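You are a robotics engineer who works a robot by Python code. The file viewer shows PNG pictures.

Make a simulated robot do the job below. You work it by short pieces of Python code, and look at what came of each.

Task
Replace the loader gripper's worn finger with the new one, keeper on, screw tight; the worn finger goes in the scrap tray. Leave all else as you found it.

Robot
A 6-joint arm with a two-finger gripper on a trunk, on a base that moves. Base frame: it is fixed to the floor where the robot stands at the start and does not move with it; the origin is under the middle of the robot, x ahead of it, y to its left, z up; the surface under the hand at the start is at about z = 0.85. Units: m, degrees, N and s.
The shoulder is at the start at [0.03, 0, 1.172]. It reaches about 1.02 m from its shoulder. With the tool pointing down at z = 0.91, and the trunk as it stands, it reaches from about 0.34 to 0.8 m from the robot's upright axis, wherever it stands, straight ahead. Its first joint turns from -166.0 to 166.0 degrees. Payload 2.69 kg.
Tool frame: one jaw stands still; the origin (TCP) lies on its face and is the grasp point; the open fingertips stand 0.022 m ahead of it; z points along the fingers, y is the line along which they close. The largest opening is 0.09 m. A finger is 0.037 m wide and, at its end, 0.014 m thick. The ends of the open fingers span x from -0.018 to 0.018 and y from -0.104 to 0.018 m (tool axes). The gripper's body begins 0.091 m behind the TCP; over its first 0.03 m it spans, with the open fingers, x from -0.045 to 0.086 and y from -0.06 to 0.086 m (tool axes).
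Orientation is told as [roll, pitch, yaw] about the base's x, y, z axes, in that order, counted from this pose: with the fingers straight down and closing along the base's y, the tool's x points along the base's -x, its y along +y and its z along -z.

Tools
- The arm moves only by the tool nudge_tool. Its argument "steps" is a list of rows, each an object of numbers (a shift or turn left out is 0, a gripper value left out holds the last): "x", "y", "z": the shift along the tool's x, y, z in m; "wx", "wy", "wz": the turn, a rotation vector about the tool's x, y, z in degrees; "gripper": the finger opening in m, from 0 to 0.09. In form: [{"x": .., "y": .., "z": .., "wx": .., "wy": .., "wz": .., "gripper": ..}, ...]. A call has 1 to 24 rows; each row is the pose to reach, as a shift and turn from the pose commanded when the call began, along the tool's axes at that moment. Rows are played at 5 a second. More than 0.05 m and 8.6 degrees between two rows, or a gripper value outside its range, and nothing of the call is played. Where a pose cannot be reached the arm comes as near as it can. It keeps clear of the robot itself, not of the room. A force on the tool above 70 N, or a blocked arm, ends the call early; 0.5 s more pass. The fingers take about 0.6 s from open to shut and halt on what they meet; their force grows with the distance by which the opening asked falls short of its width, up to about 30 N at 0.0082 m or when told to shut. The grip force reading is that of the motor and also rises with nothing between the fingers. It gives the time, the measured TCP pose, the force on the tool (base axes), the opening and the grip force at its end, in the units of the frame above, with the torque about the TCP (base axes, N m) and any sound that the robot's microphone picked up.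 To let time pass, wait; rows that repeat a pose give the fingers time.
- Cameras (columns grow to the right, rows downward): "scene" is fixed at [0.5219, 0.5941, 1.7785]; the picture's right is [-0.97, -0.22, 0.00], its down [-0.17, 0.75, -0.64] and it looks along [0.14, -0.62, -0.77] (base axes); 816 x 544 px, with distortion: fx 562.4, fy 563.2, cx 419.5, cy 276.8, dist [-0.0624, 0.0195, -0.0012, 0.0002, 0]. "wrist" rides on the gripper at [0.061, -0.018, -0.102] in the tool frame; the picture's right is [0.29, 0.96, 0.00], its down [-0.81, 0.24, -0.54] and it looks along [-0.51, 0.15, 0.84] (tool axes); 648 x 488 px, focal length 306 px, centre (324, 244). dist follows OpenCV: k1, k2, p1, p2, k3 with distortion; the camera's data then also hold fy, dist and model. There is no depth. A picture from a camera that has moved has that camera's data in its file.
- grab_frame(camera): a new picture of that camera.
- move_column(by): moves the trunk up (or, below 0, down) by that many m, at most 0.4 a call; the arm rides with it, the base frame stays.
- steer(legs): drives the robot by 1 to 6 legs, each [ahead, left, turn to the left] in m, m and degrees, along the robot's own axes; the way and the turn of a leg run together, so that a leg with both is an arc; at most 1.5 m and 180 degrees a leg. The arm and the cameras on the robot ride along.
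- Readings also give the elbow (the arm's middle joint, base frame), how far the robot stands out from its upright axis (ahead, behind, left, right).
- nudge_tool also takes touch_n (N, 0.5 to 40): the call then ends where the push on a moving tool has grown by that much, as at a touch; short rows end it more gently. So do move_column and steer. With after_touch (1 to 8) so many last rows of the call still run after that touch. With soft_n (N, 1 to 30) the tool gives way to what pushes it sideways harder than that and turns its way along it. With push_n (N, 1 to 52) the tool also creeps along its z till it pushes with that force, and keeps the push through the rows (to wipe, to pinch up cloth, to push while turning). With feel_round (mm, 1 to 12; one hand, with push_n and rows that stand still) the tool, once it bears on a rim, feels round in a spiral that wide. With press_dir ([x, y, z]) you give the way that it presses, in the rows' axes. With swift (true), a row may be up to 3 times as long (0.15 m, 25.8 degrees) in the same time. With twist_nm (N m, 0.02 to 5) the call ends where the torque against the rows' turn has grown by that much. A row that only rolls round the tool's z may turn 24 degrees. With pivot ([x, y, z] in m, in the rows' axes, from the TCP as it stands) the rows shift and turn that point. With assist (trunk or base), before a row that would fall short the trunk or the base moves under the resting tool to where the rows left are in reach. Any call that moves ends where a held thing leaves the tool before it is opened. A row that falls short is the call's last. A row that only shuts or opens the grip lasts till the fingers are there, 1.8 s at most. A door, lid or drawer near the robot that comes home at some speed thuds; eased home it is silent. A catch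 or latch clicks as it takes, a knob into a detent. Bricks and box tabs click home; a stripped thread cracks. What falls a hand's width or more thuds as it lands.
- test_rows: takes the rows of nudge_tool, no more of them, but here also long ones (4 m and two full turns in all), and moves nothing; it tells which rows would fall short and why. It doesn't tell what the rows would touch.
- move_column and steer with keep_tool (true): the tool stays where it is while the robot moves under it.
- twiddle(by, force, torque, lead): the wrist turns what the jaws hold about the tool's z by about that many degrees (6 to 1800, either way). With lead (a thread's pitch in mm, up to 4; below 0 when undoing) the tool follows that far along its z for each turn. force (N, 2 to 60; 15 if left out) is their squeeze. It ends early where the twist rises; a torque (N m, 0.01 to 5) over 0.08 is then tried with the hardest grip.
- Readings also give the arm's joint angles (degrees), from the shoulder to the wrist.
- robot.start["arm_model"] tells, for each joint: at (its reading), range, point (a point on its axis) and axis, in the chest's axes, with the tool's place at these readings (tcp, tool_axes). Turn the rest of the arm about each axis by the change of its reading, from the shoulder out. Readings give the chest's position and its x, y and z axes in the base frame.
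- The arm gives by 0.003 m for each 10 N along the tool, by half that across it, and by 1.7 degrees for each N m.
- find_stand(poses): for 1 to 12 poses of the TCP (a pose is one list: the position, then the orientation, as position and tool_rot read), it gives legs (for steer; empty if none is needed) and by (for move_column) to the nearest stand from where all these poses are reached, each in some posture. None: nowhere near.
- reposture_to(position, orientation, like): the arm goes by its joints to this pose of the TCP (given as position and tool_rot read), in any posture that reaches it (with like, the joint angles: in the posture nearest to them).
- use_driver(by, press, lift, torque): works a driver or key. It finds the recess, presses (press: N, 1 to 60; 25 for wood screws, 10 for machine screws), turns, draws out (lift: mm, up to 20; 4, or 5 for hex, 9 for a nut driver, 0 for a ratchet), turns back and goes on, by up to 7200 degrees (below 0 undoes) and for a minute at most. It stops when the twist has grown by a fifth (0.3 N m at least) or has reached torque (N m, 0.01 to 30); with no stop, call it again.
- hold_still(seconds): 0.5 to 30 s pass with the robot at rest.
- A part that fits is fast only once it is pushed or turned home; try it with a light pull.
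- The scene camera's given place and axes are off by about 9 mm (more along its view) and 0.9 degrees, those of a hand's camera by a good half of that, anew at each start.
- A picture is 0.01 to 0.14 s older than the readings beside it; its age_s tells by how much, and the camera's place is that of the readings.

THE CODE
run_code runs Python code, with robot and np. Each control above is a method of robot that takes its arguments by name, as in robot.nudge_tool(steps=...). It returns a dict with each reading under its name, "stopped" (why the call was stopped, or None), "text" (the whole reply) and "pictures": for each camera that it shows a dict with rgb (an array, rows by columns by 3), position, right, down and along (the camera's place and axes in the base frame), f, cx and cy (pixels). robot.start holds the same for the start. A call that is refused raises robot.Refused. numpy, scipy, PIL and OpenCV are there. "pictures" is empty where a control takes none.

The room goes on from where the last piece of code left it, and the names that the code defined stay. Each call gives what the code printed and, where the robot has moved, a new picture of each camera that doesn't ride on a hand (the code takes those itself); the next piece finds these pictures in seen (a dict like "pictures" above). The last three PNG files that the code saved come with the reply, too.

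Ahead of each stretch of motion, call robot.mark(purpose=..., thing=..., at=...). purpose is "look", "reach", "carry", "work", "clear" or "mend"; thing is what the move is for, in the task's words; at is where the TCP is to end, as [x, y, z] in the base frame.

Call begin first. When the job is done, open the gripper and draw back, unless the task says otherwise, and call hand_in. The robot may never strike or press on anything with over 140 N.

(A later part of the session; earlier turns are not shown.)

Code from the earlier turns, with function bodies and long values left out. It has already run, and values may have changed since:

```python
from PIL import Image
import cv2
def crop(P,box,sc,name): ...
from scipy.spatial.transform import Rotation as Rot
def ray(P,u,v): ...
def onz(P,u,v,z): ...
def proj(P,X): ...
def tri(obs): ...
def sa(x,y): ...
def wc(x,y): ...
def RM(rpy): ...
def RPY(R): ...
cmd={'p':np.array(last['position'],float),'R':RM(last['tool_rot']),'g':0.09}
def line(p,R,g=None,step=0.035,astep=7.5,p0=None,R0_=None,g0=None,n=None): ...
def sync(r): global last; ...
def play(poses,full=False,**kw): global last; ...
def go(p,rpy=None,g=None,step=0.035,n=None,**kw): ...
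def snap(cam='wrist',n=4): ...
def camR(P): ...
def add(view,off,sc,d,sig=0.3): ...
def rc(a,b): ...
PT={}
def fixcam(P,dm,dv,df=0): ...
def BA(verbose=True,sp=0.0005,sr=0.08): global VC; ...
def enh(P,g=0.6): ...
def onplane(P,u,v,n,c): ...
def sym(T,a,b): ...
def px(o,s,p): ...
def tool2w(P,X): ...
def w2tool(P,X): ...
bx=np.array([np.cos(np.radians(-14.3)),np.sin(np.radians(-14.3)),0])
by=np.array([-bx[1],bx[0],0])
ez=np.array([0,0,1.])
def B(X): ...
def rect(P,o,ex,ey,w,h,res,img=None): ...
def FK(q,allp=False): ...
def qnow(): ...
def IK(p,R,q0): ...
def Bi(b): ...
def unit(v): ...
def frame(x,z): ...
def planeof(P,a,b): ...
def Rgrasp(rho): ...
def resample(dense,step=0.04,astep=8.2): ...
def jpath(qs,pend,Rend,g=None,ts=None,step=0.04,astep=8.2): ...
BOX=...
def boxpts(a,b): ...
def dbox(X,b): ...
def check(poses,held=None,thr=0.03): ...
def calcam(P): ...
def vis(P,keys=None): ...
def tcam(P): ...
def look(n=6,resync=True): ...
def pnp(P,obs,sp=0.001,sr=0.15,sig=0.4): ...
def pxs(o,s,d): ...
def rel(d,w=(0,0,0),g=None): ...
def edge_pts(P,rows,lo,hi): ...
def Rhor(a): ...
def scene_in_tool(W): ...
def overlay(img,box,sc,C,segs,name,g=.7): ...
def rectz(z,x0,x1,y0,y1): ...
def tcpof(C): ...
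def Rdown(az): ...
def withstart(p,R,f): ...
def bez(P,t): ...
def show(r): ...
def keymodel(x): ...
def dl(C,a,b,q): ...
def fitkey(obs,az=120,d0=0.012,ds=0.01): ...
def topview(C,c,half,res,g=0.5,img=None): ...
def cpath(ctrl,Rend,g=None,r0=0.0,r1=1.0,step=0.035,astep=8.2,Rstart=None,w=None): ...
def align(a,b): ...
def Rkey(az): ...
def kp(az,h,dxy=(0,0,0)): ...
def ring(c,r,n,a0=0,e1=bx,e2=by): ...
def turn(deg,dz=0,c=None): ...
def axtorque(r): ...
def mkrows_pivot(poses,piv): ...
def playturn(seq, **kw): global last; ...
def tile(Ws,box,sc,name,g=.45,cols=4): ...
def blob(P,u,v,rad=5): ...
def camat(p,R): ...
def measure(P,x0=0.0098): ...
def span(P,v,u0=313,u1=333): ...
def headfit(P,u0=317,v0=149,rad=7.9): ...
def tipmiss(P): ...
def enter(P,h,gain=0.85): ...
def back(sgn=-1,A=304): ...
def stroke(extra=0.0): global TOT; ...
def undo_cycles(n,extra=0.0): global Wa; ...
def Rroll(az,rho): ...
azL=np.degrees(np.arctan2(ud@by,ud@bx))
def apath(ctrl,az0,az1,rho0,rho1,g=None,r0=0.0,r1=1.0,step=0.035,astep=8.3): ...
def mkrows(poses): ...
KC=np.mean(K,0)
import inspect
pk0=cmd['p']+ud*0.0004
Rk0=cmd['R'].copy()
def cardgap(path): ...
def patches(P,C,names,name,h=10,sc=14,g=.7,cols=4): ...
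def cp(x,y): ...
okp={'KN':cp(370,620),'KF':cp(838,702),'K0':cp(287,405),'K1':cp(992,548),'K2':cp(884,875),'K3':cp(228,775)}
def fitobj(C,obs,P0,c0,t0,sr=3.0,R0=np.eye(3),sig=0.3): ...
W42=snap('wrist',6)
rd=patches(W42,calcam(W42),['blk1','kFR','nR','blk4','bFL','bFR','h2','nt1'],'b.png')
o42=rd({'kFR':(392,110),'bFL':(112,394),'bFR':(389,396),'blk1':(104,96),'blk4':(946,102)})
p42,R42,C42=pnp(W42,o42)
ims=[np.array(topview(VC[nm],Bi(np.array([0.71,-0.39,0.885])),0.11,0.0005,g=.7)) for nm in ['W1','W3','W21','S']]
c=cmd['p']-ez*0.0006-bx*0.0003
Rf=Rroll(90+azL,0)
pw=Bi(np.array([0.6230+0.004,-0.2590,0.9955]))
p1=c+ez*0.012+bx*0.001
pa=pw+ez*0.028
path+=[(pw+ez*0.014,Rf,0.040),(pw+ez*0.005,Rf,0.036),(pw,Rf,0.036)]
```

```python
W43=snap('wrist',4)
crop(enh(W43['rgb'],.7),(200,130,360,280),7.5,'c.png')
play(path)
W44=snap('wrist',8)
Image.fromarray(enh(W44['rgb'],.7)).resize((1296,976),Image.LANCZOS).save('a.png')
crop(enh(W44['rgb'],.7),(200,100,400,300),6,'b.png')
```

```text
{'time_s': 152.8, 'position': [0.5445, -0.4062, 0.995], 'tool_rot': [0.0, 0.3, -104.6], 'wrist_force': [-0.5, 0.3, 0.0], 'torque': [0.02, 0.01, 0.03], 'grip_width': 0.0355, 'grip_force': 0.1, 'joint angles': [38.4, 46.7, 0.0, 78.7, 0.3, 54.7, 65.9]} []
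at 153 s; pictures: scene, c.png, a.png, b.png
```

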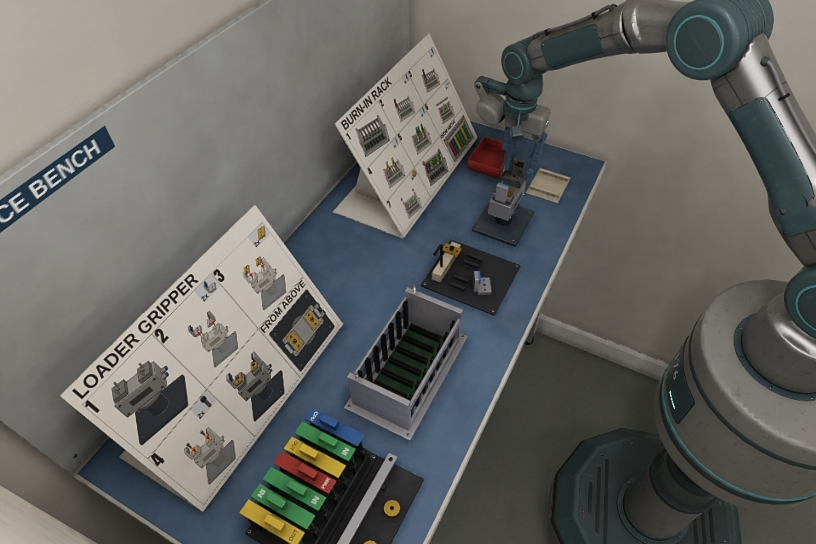

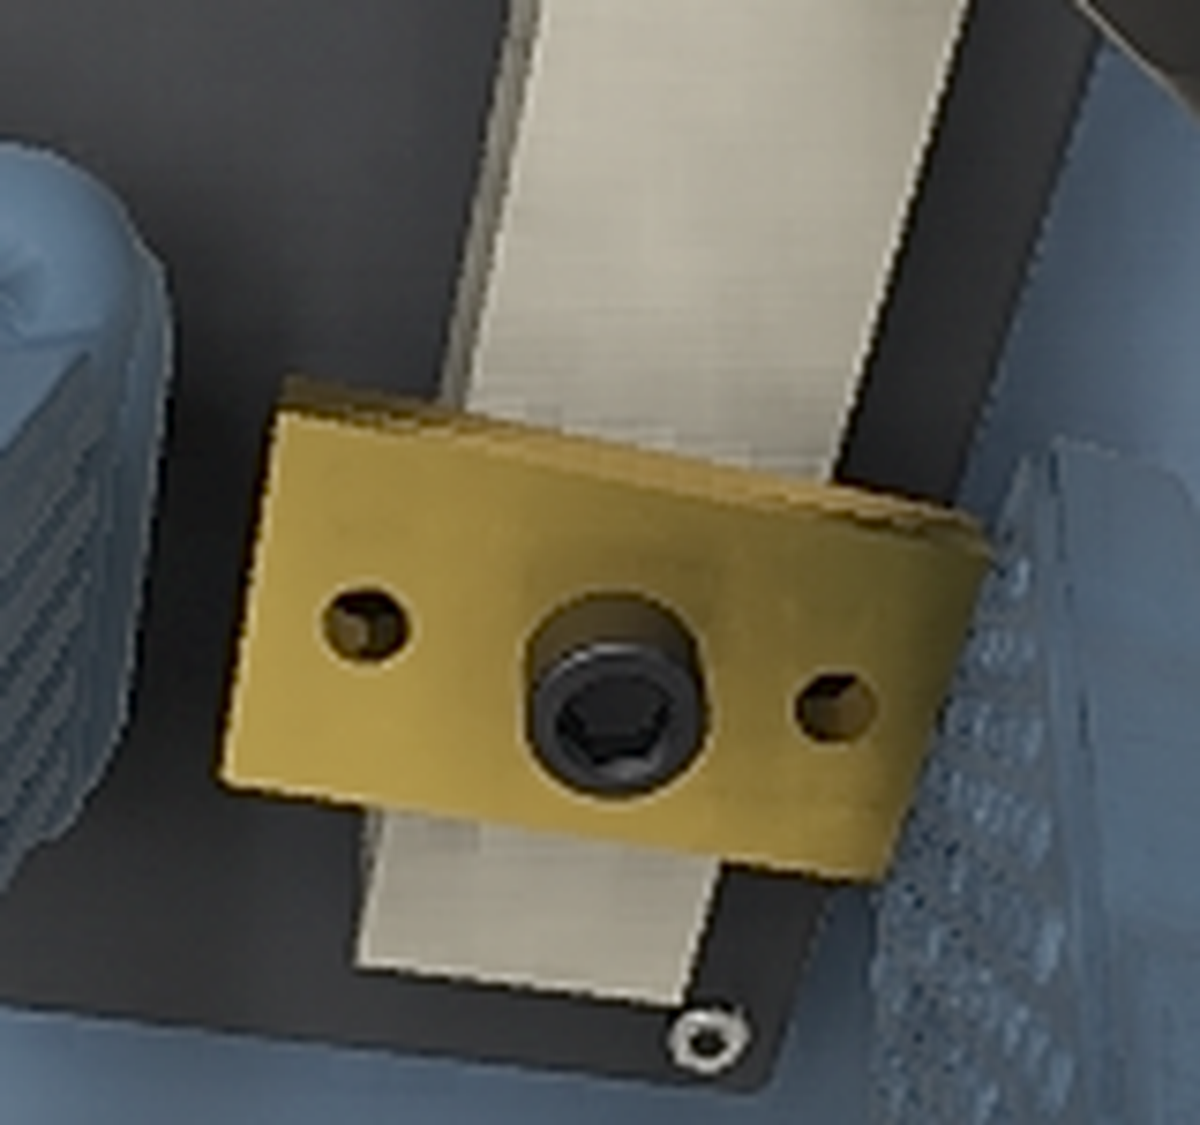

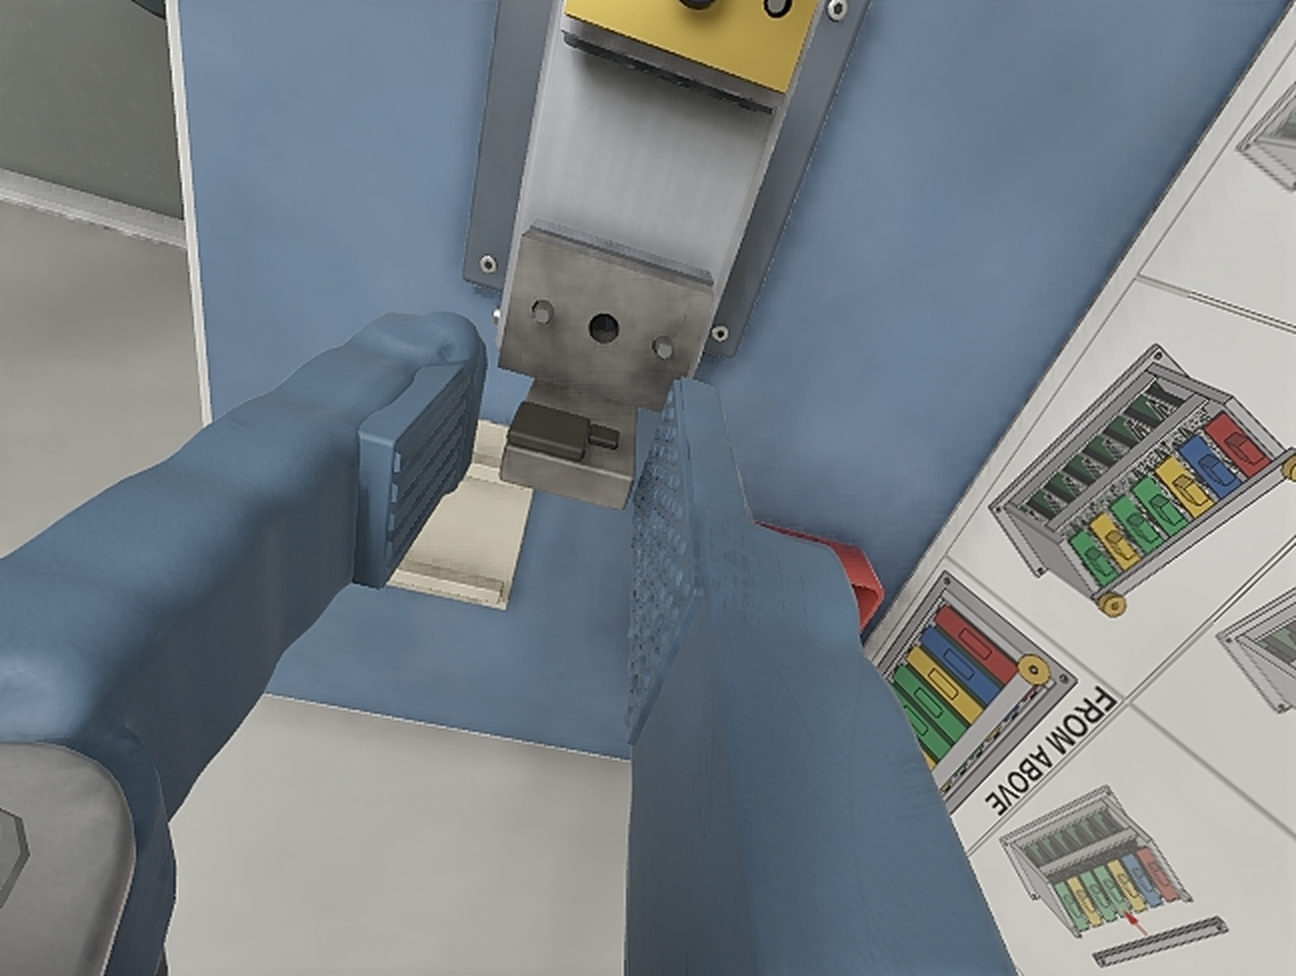

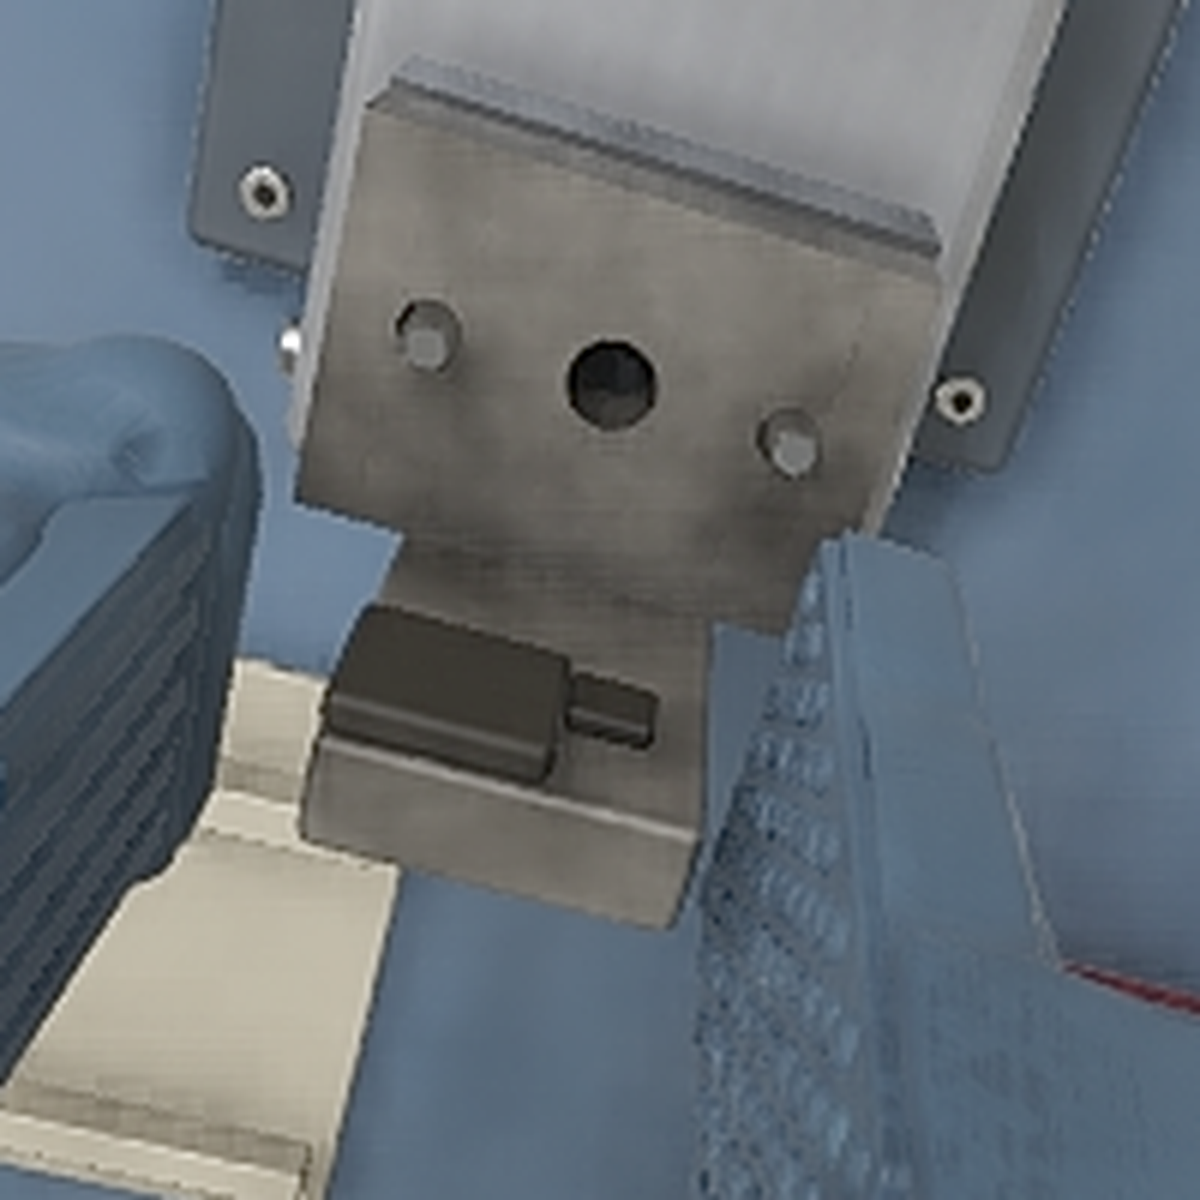

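```python
def cq(x,y): return (200+x/6,100+y/6)
o44={'bNR':cq(264,193),'bFR':cq(960,400),'wt1':cq(668,930),'wt2':cq(301,835),'bFL':(837/2,8.5/2),'gkc1':(563/2,13/2)}
p44,R44,C44=pnp(W44,o44)
print('tcp',B(p44),'minus cmd',B(p44-cmd['p'])*1e3)
for n,uv,z in [('dN',(429,347),.972),('dF',(795,453),.972),('hN',(427,333),.9696),('hC',(611,385),.9696),('hF',(789,440),.9696),('c0',(366,105),.9696),('c1',(943,286),.9696),('c3',(294,500),.9696),('bl',(403,535),.9696),('br',(715,620),.9696),('ti0',(318,735),1.0005),('ti1',(702,833),1.0005)]:
    print(n,B(onz(C44,*cq(*uv),z)).round(4))
```

```text
pnp shift mm [ 1.14 -1.23 -0.02] [ 0.14  0.04 -0.11] res px [-0.3 -0.2  0.1 -0.1  0.3 -0.2 -0.6  0.2 -0.1 -0.3  0.5  0.3] 
 tcp [ 0.544  -0.4072  0.9958] [  -0.24    0.39 -104.54]
tcp [ 0.6277 -0.2602  0.9958] minus cmd [ 0.7251 -1.2304  0.2953]
dN [ 0.599  -0.2403  0.972 ]
dF [ 0.6249 -0.2404  0.972 ]
hN [ 0.5985 -0.2402  0.9696]
hC [ 0.6115 -0.2401  0.9696]
hF [ 0.6245 -0.2404  0.9696]
c0 [ 0.5919 -0.2269  0.9696]
c1 [ 0.6314 -0.2272  0.9696]
c3 [ 0.5917 -0.2546  0.9696]
bl [ 0.5997 -0.255   0.9696]
br [ 0.6233 -0.2551  0.9696]
ti0 [ 0.5998 -0.2554  1.0005]
ti1 [ 0.6231 -0.2555  1.0005]
at 153 s; pictures: none, as the robot has not moved
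```

```python
c=cmd['p']-bx*0.0042+by*0.0008
play([(cmd['p']-bx*0.0025+by*0.0005,Rf,0.031),(c,Rf,0.027),(c,Rf,0.019)],full=True)
W45=snap('wrist',8)
crop(enh(W45['rgb'],.7),(200,100,400,300),6,'b.png')
```

```text
time_s: 153.9
position: [0.5393, -0.4033, 0.996]
tool_rot: [-0.3, 0.4, -104.5]
wrist_force: [-1.7, 0.0, 0.9]
torque: [0.02, -0.03, 0.01]
grip_width: 0.0233
grip_force: 14.2
joint angles: [38.5, 46.2, 0.0, 79.6, 0.4, 54.3, 65.7]
elbow: [0.2791, -0.2015, 1.4251]
joints allow a turn about the tool's z of: [100.0, -230.0]
trunk travel left (down, up): [-0.24, 0.3]
robot x, y, heading: [0.0008, -0.0006, -0.2]
stands out: [0.642, 0.27, 0.27, 0.471]
chest position: [0.004, -0.0028, 1.171]
chest axes: [[1.0, 0.0, -0.003], [0.0, 1.0, 0.0021], [0.003, -0.0021, 1.0]]
stops so far: 1
at 154 s; pictures: scene, b.png
```

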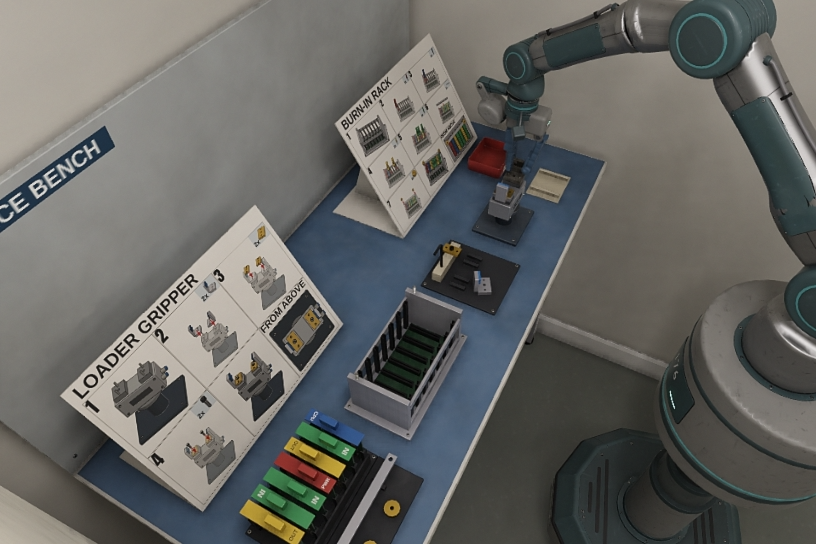

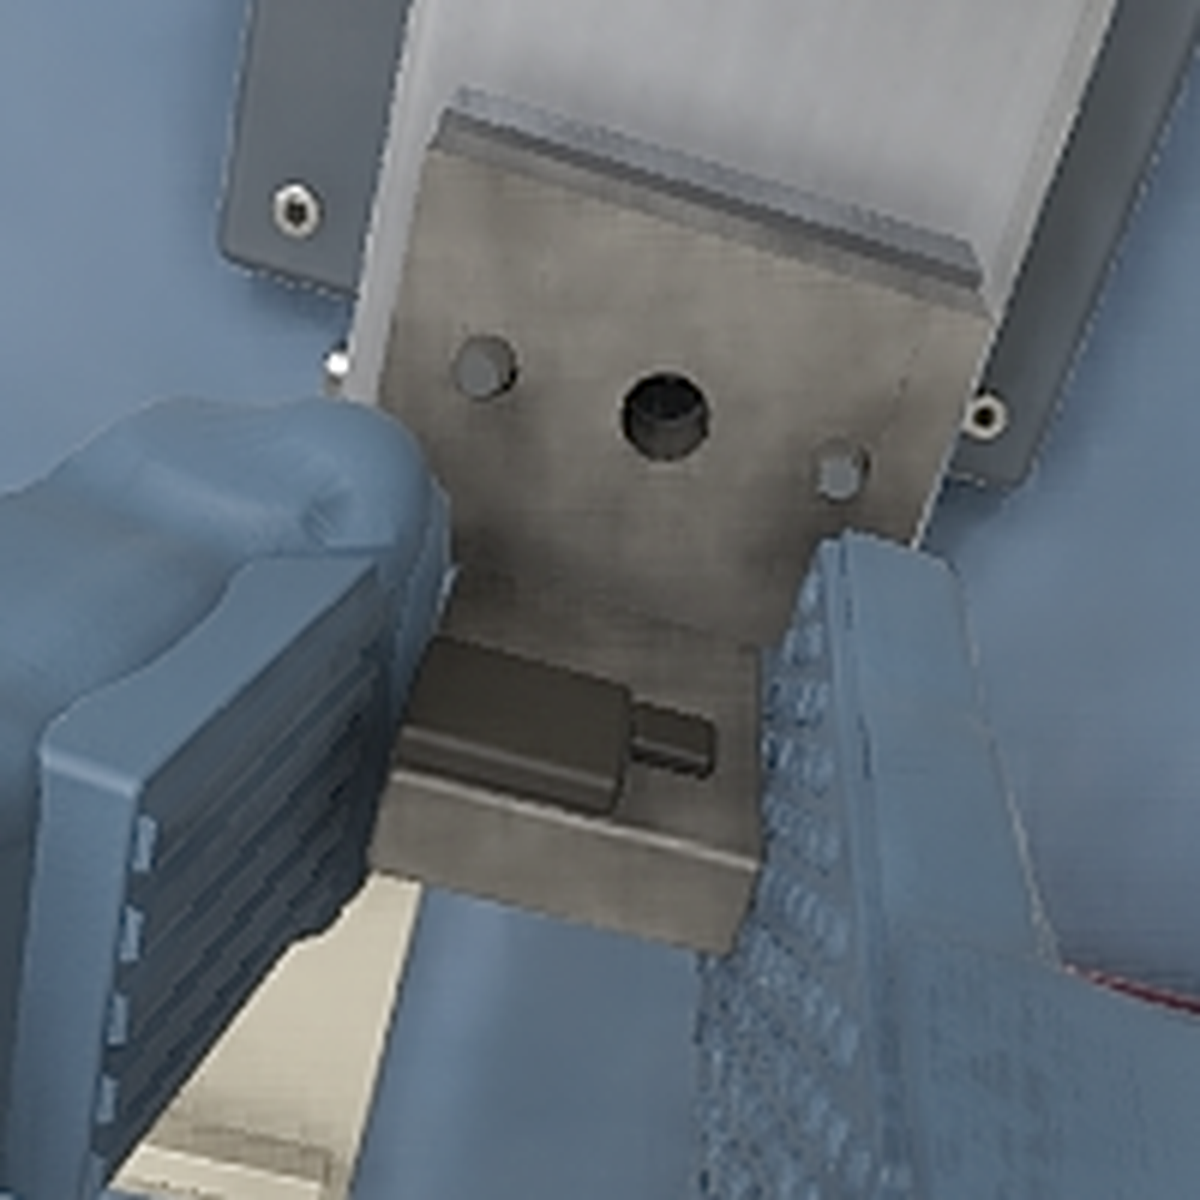

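```python
o45={'bNR':cq(296,211),'bFR':cq(983,416)}
pwG=cmd['p']-bx*0.0005
p1=pwG+ez*0.016
pt=Bi(np.array([0.726,-0.382,0.897])); 
path=withstart(p1,Rf,lambda:apath([p1,p1+ez*0.025-by*0.02,p1+ez*0.03-by*0.09+bx*0.05,pt+ez*0.10,pt+ez*0.04,pt],90+azL,180,0,0,r0=0.08,r1=0.75,step=0.028))
check(path[2:],thr=0.035); print(cardgap(path))
lift=[(pwG+ez*h,Rf,None) for h in (0.001,0.004,0.008,0.012,0.016)]
print(robot.test_rows(steps=mkrows(lift+path))['text'])
for p,R,_ in path: print(B(p).round(3),RPY(R).round(0))
```

```text
Traceback (most recent call last):
  File "code107", line 6, in <module>
    check(path[2:],thr=0.035); print(cardgap(path))
    ~~~~~^^^^^^^^^^^^^^^^^^^^
  File "code18", line 24, in check
    q=IK(p,R,q); pts=FK(q,True)[2]
                     ~~^^^^^^^^
  File "code16", line 11, in FK
    P=cp+cA@(R@np.array(AM['tcp'])+t); RR=rc(cA@R@np.array(AM['tool_axes']).T,0)
                                          ~~^^^^^^^^^^^^^^^^^^^^^^^^^^^^^^^^^^^^
  File "code7", line 17, in rc
    u,_,v=np.linalg.svd(a); return u@v
          ~~~~~~~~~~~~~^^^
numpy.linalg.LinAlgError: SVD did not converge
at 154 s; pictures: none, as the robot has not moved
```

```python
print(len(path),robot.test_rows(steps=mkrows(lift+path))['text'])
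for az,x,y,z in [(180,0.726,-0.382,0.888),(180,0.722,-0.376,0.888),(90,0.736,-0.40,0.888),(270,0.706,-0.374,0.888),(209,0.722,-0.38,0.888)]:
    p=Bi(np.array([x,y,z]));R=Rdown(az)
    try: q=IK(p,R,qnow()).round(0)
    except Exception as e: q=None
    print(az,x,y,round(np.hypot(x,y),3),q,robot.test_rows(steps=mkrows([(p,R,None)]))['text'])
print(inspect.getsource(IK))
```

```text
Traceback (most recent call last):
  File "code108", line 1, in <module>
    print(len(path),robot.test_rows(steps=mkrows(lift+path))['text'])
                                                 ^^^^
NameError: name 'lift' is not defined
at 154 s; pictures: none, as the robot has not moved
```

```python
lift=[(pwG+ez*h,Rf,None) for h in (0.001,0.004,0.008,0.012,0.016)]
print(len(path),robot.test_rows(steps=mkrows(lift+path))['text'])
for az,x,y,z in [(180,0.726,-0.382,0.888),(180,0.722,-0.376,0.888),(90,0.736,-0.40,0.888),(270,0.706,-0.374,0.888),(209,0.722,-0.38,0.888)]:
    p=Bi(np.array([x,y,z]));R=Rdown(az)
    try: q=IK(p,R,qnow()).round(0)
    except Exception as e: q=None
    print(az,x,y,round(np.hypot(x,y),3),q,robot.test_rows(steps=mkrows([(p,R,None)]))['text'])
```

```text
14 would fall short: row 17, 18, 19 (row 17: the arm is stretched; short by 0.016 m and 6.0 degrees; no clear posture reaches the last pose from here; it does with the base 0.1 m ahead and 0.0 to the left; it does with the tool turned by [-7.0, -29.0, 0.0] degrees about the base axes; with assist the robot looks for a place from which the rows are in reach)
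180 0.726 -0.382 0.82 [nan nan nan nan nan nan] would fall short: row 1 (row 1: the arm is stretched; short by 0.015 m and 6.0 degrees; no clear posture reaches the last pose from here; it does with the base 0.1 m ahead and 0.0 to the left; it does with the tool turned by [-7.0, -29.0, 0.0] degrees about the base axes; with assist the robot looks for a place from which the rows are in reach)
180 0.722 -0.376 0.814 [nan nan nan nan nan nan] would fall short: row 1 (row 1: the arm is stretched; short by 0.007 m and 3.0 degrees; no clear posture reaches the last pose from here; it does with the base 0.1 m ahead and 0.0 to the left; it does with the tool turned by [-7.0, -29.0, 0.0] degrees about the base axes; with assist the robot looks for a place from which the rows are in reach)
90 0.736 -0.4 0.838 [nan nan nan nan nan nan] would fall short: row 1 (row 1: the arm is stretched; short by 0.036 m and 0.0 degrees; no clear posture reaches the last pose from here; it does with the base 0.071 m ahead and -0.071 to the left; it does with the tool turned by [-7.0, -29.0, 0.0] degrees about the base axes; with assist the robot looks for a place from which the rows are in reach)
270 0.706 -0.374 0.799 [ 44.  79.  29.  -0.  72. 241.] would fall short: row 1 (row 1: joint 6 at its end (1 is at the shoulder); short by 0.067 m and 69.0 degrees; another posture of the arm reaches the last pose; with assist the robot looks for a place from which the rows are in reach)
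209 0.722 -0.38 0.816 [nan nan nan nan nan nan] would fall short: row 1 (row 1: the arm is stretched; short by 0.01 m and 5.0 degrees; no clear posture reaches the last pose from here; it does with the base 0.1 m ahead and 0.0 to the left; it does with the tool turned by [-29.0, -8.0, 0.0] degrees about the base axes; with assist the robot looks for a place from which the rows are in reach)
at 154 s; pictures: scene
```

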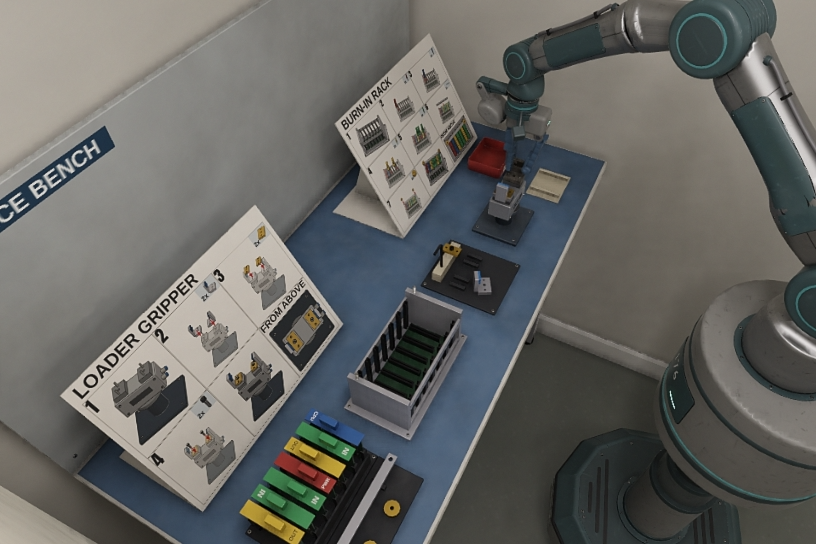

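```python
Rt=Rdown(180)@Rot.from_rotvec([0,-np.radians(9),0]).as_matrix()
pt=Bi(np.array([0.728,-0.385,0.902]))
foot=[np.array([x,y,0.0342]) for x in (-0.0036,0.032) for y in (0.0085,-0.0315)]
path=withstart(p1,Rf,lambda:cpath([p1,p1+ez*0.025-by*0.02,p1+ez*0.03-by*0.09+bx*0.05,pt+ez*0.10-bx*0.005,pt+ez*0.04,pt],Rt,r0=0.08,r1=0.72,step=0.026))
check(path[2:],held=foot,thr=0.035); print(cardgap(path))
print(len(lift+path),robot.test_rows(steps=mkrows(lift+path+[(pt-ez*0.016,Rt,None)]))['text'])
for p,R,_ in path: print(B(p).round(3),RPY(R).round(0))
print([B(pt+Rt@f).round(4) for f in foot])
```

```text
13 rows; end q [ 45.  75.  35.   5.  61. -33.] {('fix', 'loader'): (0.005, 0), ('held', 'loader'): (0.0, 0), ('held', 'tray'): (0.0, 12), ('fix', 'tray'): (0.0, 12), ('bullet', 'loader'): (0.034, 12), ('fix', 'bench'): (0.027, 12), ('held', 'bench'): (0.011, 12)}
0.06440790512738637
20 every row is in reach
[ 0.627 -0.273  1.022] [   0.   -0. -101.]
[ 0.633 -0.283  1.025] [  1.  -1. -94.]
[ 0.64  -0.295  1.027] [  1.  -2. -86.]
[ 0.648 -0.306  1.027] [  2.  -2. -78.]
[ 0.658 -0.318  1.025] [  2.  -3. -71.]
[ 0.668 -0.33   1.022] [  2.  -4. -63.]
[ 0.677 -0.34   1.017] [  2.  -5. -55.]
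[ 0.687 -0.35   1.01 ] [  2.  -6. -48.]
[ 0.695 -0.359  1.002] [  2.  -7. -40.]
[ 0.703 -0.366  0.992] [  1.  -7. -32.]
[ 0.71  -0.372  0.981] [  1.  -8. -25.]
[ 0.716 -0.377  0.97 ] [  0.  -9. -17.]
[ 0.723 -0.382  0.95 ] [  0.  -9. -14.]
[ 0.727 -0.385  0.926] [  0.  -9. -14.]
[ 0.728 -0.385  0.902] [  0.  -9. -14.]
[array([ 0.7369, -0.3765,  0.8688]), array([ 0.7369, -0.4165,  0.8688]), array([ 0.7017, -0.3765,  0.8632]), array([ 0.7017, -0.4165,  0.8632])]
at 154 s; pictures: scene
```

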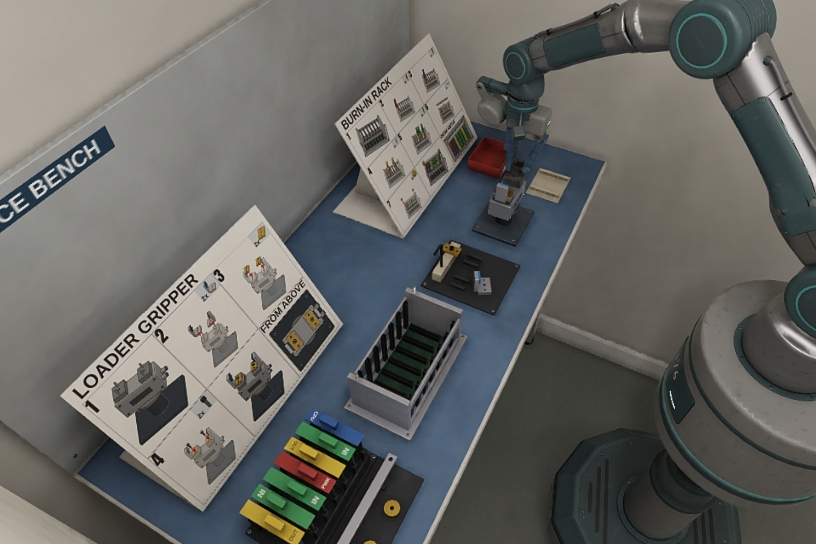

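```python
robot.mark(purpose='carry',thing='worn finger',at=[float(v) for v in pt-ez*0.013])
r=play(lift,touch_n=8)
W46=snap('wrist',4)
crop(enh(W46['rgb'],.7),(200,100,400,300),6,'b.png')
a=W45['rgb'][215:255,270:322].astype(float).mean(2); b=W46['rgb'][205:265,260:332].astype(float).mean(2)
m=cv2.matchTemplate(b.astype('f'),a.astype('f'),cv2.TM_CCOEFF_NORMED); ij=np.array(np.unravel_index(m.argmax(),m.shape))-10; print(ij,m.max())
if not r['stopped'] and abs(ij).max()<=2 and abs(r['wrist_force'][2])<2.5:
    play(path)
    W47=snap('wrist',4)
    Image.fromarray(enh(W47['rgb'],.7)).resize((1296,976),Image.LANCZOS).save('a.png')
```

```text
{'time_s': 155.4, 'position': [0.5393, -0.4025, 1.0103], 'tool_rot': [-0.3, 0.4, -104.5], 'wrist_force': [1.2, 0.3, -0.3], 'torque': [-0.03, -0.01, 0.02], 'grip_width': 0.0233, 'grip_force': 13.4, 'joint angles': [38.5, 45.0, 0.0, 79.4, 0.3, 55.8, 65.8]} []
[0 1] 0.98066974
{'time_s': 159.0, 'position': [0.6105, -0.5529, 0.9006], 'tool_rot': [0.2, -9.0, -14.3], 'wrist_force': [-0.2, -0.2, -0.5], 'torque': [0.0, 0.01, -0.01], 'grip_width': 0.0233, 'grip_force': 14.1, 'joint angles': [45.1, 74.8, 0.0, 36.6, 5.5, 60.8, -33.1]} []
at 159 s; pictures: scene, b.png, a.png
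```

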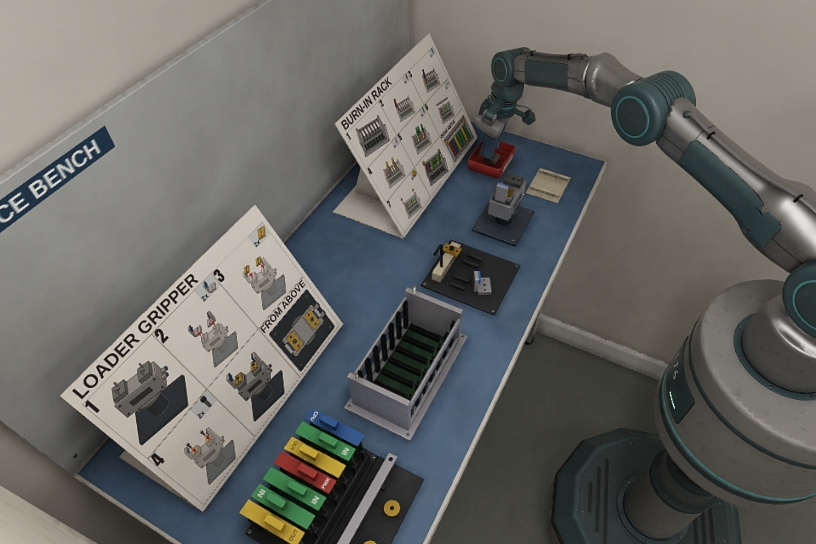

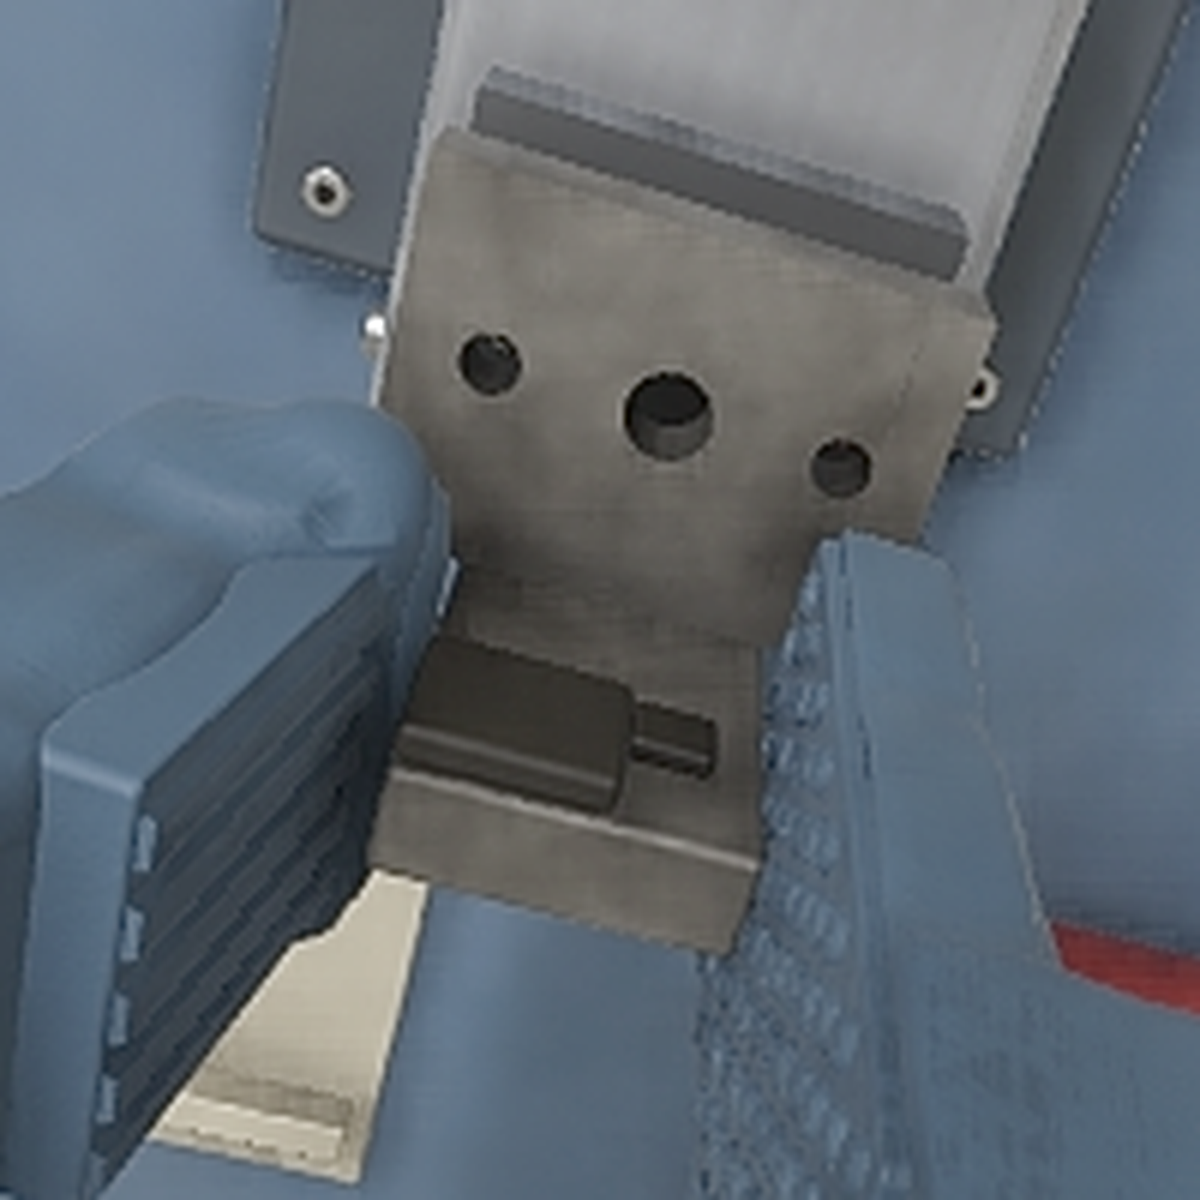

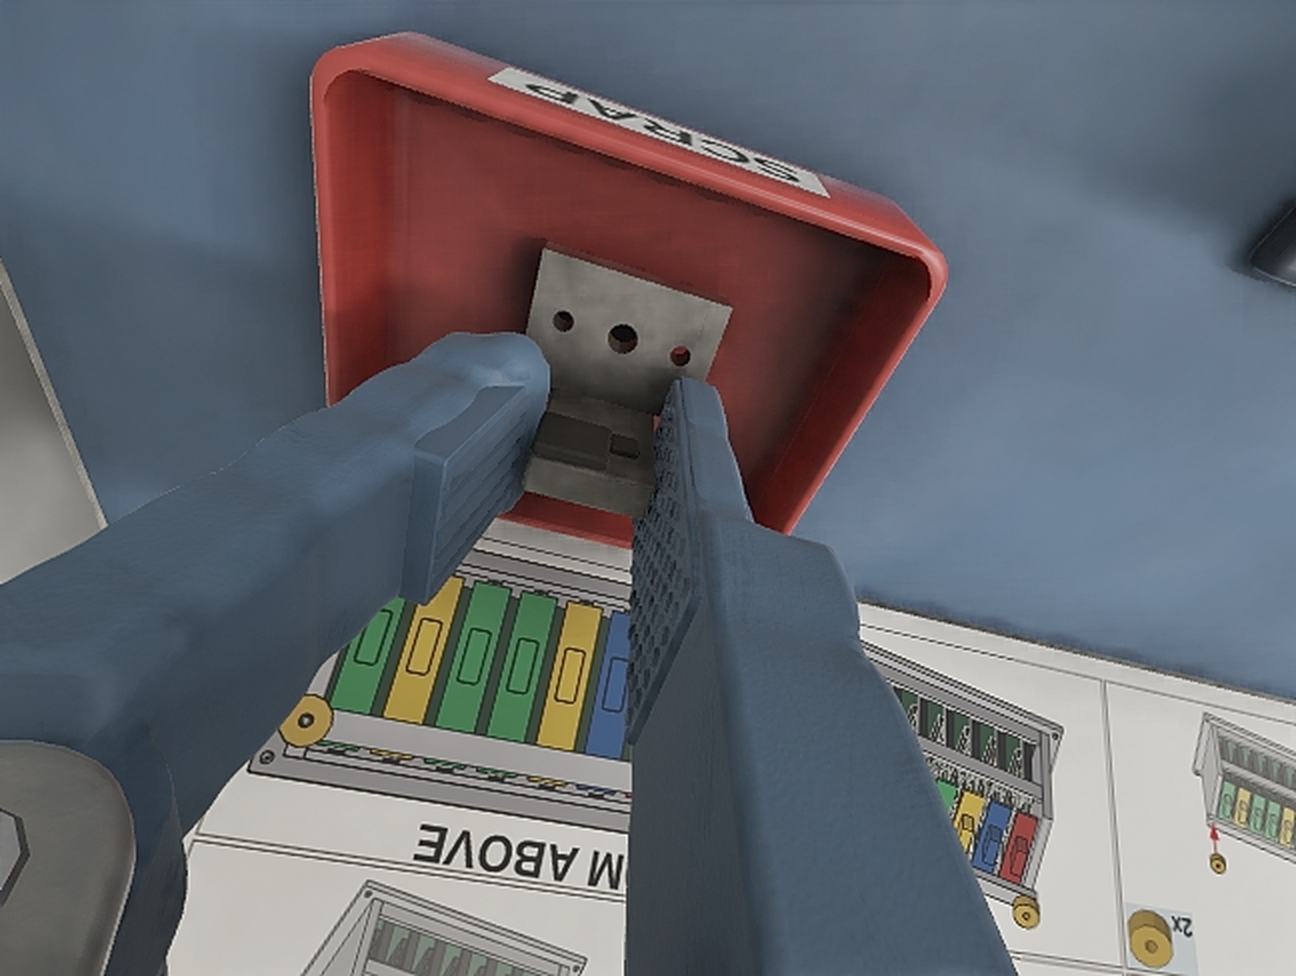

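```python
r=play([(pt-ez*h,Rt,None) for h in (0.003,0.006,0.008,0.010,0.012,0.0135,0.015,0.016)],touch_n=3)
W48=snap('wrist',4)
crop(enh(W48['rgb'],.7),(200,100,400,300),6,'b.png')
```

```text
{'time_s': 160.3, 'position': [0.6107, -0.5519, 0.8942], 'tool_rot': [0.2, -9.0, -14.3], 'wrist_force': [0.1, 0.0, 0.9], 'torque': [0.0, 0.03, 0.01], 'grip_width': 0.0233, 'grip_force': 13.2, 'joint angles': [45.0, 75.2, 0.0, 36.8, 5.5, 60.3, -33.1]} ["stopped in row 4: the force on the tool changed by as much as was asked; the commanded pose now lies on the row's line, as far along as the tool got"]
at 160 s; pictures: scene, b.png
```

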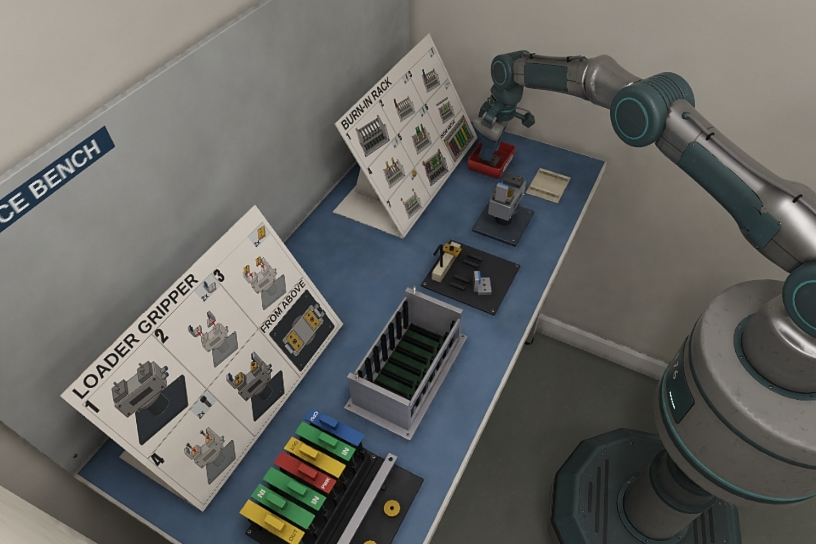

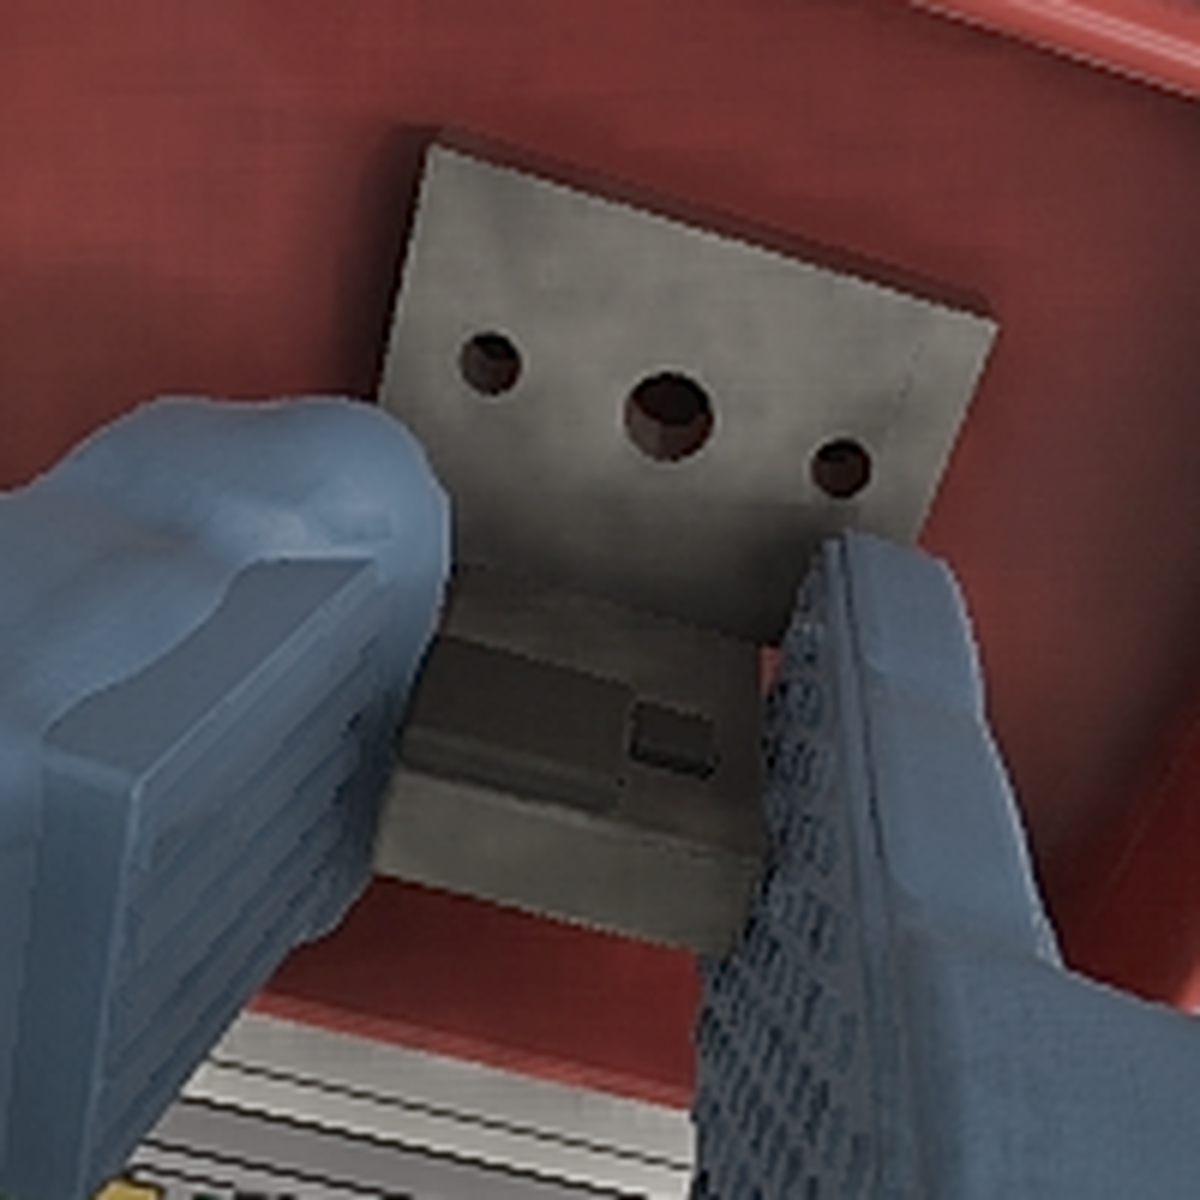

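```python
cmd['R']=Rt
robot.mark(purpose='clear',thing='worn finger',at=[float(v) for v in cmd['p']+ez*0.04])
play([(cmd['p'].copy(),Rt,0.033)])
W49=snap('wrist',4); crop(enh(W49['rgb'],.7),(200,100,400,300),6,'b.png')
d=B(PT['nL']-PT['nR'])*0.026+B(PT['nf2']-PT['nf1'])*0.04+B(PT['nt2']-PT['nt1'])*0.023
azN=np.degrees(np.arctan2(d[1],d[0]))+90; print(azN)
Rn=Rdown(azN)
pn=PT['nC']-0.0189*Rn[:,0]+(0.0117+0.0045)*Rn[:,1]+ez*0.0262
c=cmd['p'].copy()
p1=c+ez*0.03+by*0.003
pa=pn+ez*0.032
path=[(c+ez*0.004+by*0.002,Rt,0.033),(c+ez*0.014+by*0.003,Rt,0.033),(p1,Rt,0.033)]+withstart(p1,Rt,lambda:cpath([p1,p1+ez*0.09,p1+ez*0.19-bx*0.06+by*0.02,pa+ez*0.19-by*0.09+bx*0.02,pa+ez*0.09,pa],Rn,g=0.038,r0=0.1,r1=0.8,step=0.042))
path+=[(pn+ez*0.014,Rn,0.038),(pn+ez*0.005,Rn,0.038),(pn,Rn,0.038)]
check(path[3:-3],thr=0.035);check(path[-3:],thr=0.035); print(cardgap(path))
for i,(p,R,_) in enumerate(path): print(i,B(p).round(3),RPY(R).round(0))
print(robot.test_rows(steps=mkrows(path))['text'])
```

```text
{'time_s': 161.2, 'position': [0.6109, -0.5518, 0.8943], 'tool_rot': [0.3, -8.9, -14.3], 'wrist_force': [-0.6, 0.4, 0.1], 'torque': [0.0, 0.03, -0.02], 'grip_width': 0.0333, 'grip_force': 0.1, 'joint angles': [45.0, 75.3, 0.0, 36.5, 5.5, 60.6, -33.1]} ['mean force: [0.1, -0.05, -0.13]']
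209.38689126104435
14 rows; end q [ 13.  42. 102.  -0.  35. -28.] {('fix', 'loader'): (0.035, 3), ('fix', 'newf'): (0.005, 13)}
3 rows; end q [ 13.  46. 102.  -0.  32. -28.] {('fix', 'bench'): (0.019, 2), ('fix', 'kit'): (0.011, 2), ('fix', 'newf'): (0.002, 0), ('bullet', 'rack'): (0.021, 2), ('mov', 'newf'): (0.033, 2)}
0.06208103543892052
0 [ 0.728 -0.382  0.898] [ -0.  -9. -14.]
1 [ 0.728 -0.381  0.908] [ -0.  -9. -14.]
2 [ 0.728 -0.381  0.924] [ -0.  -9. -14.]
3 [ 0.724 -0.378  0.965] [ -0.  -9. -14.]
4 [ 0.712 -0.364  1.002] [ -0.  -8. -11.]
5 [ 0.697 -0.339  1.031] [-0. -7. -8.]
6 [ 0.681 -0.306  1.051] [-1. -6. -5.]
7 [ 0.666 -0.27   1.063] [-1. -5. -2.]
8 [ 0.652 -0.232  1.069] [-1. -4.  1.]
9 [ 0.639 -0.193  1.07 ] [-1. -4.  3.]
10 [ 0.627 -0.154  1.067] [-1. -3.  6.]
11 [ 0.616 -0.115  1.058] [-0. -2.  8.]
12 [ 0.606 -0.078  1.045] [-0. -1. 11.]
13 [ 0.597 -0.043  1.025] [-0. -1. 13.]
14 [ 0.589 -0.012  0.998] [ 0.  0. 15.]
15 [0.584 0.01  0.963] [ 0.  0. 15.]
16 [0.582 0.017 0.923] [ 0.  0. 15.]
17 [0.582 0.017 0.905] [ 0.  0. 15.]
18 [0.582 0.017 0.896] [ 0.  0. 15.]
19 [0.582 0.017 0.891] [ 0.  0. 15.]
every row is in reach
at 161 s; pictures: scene, b.png
```

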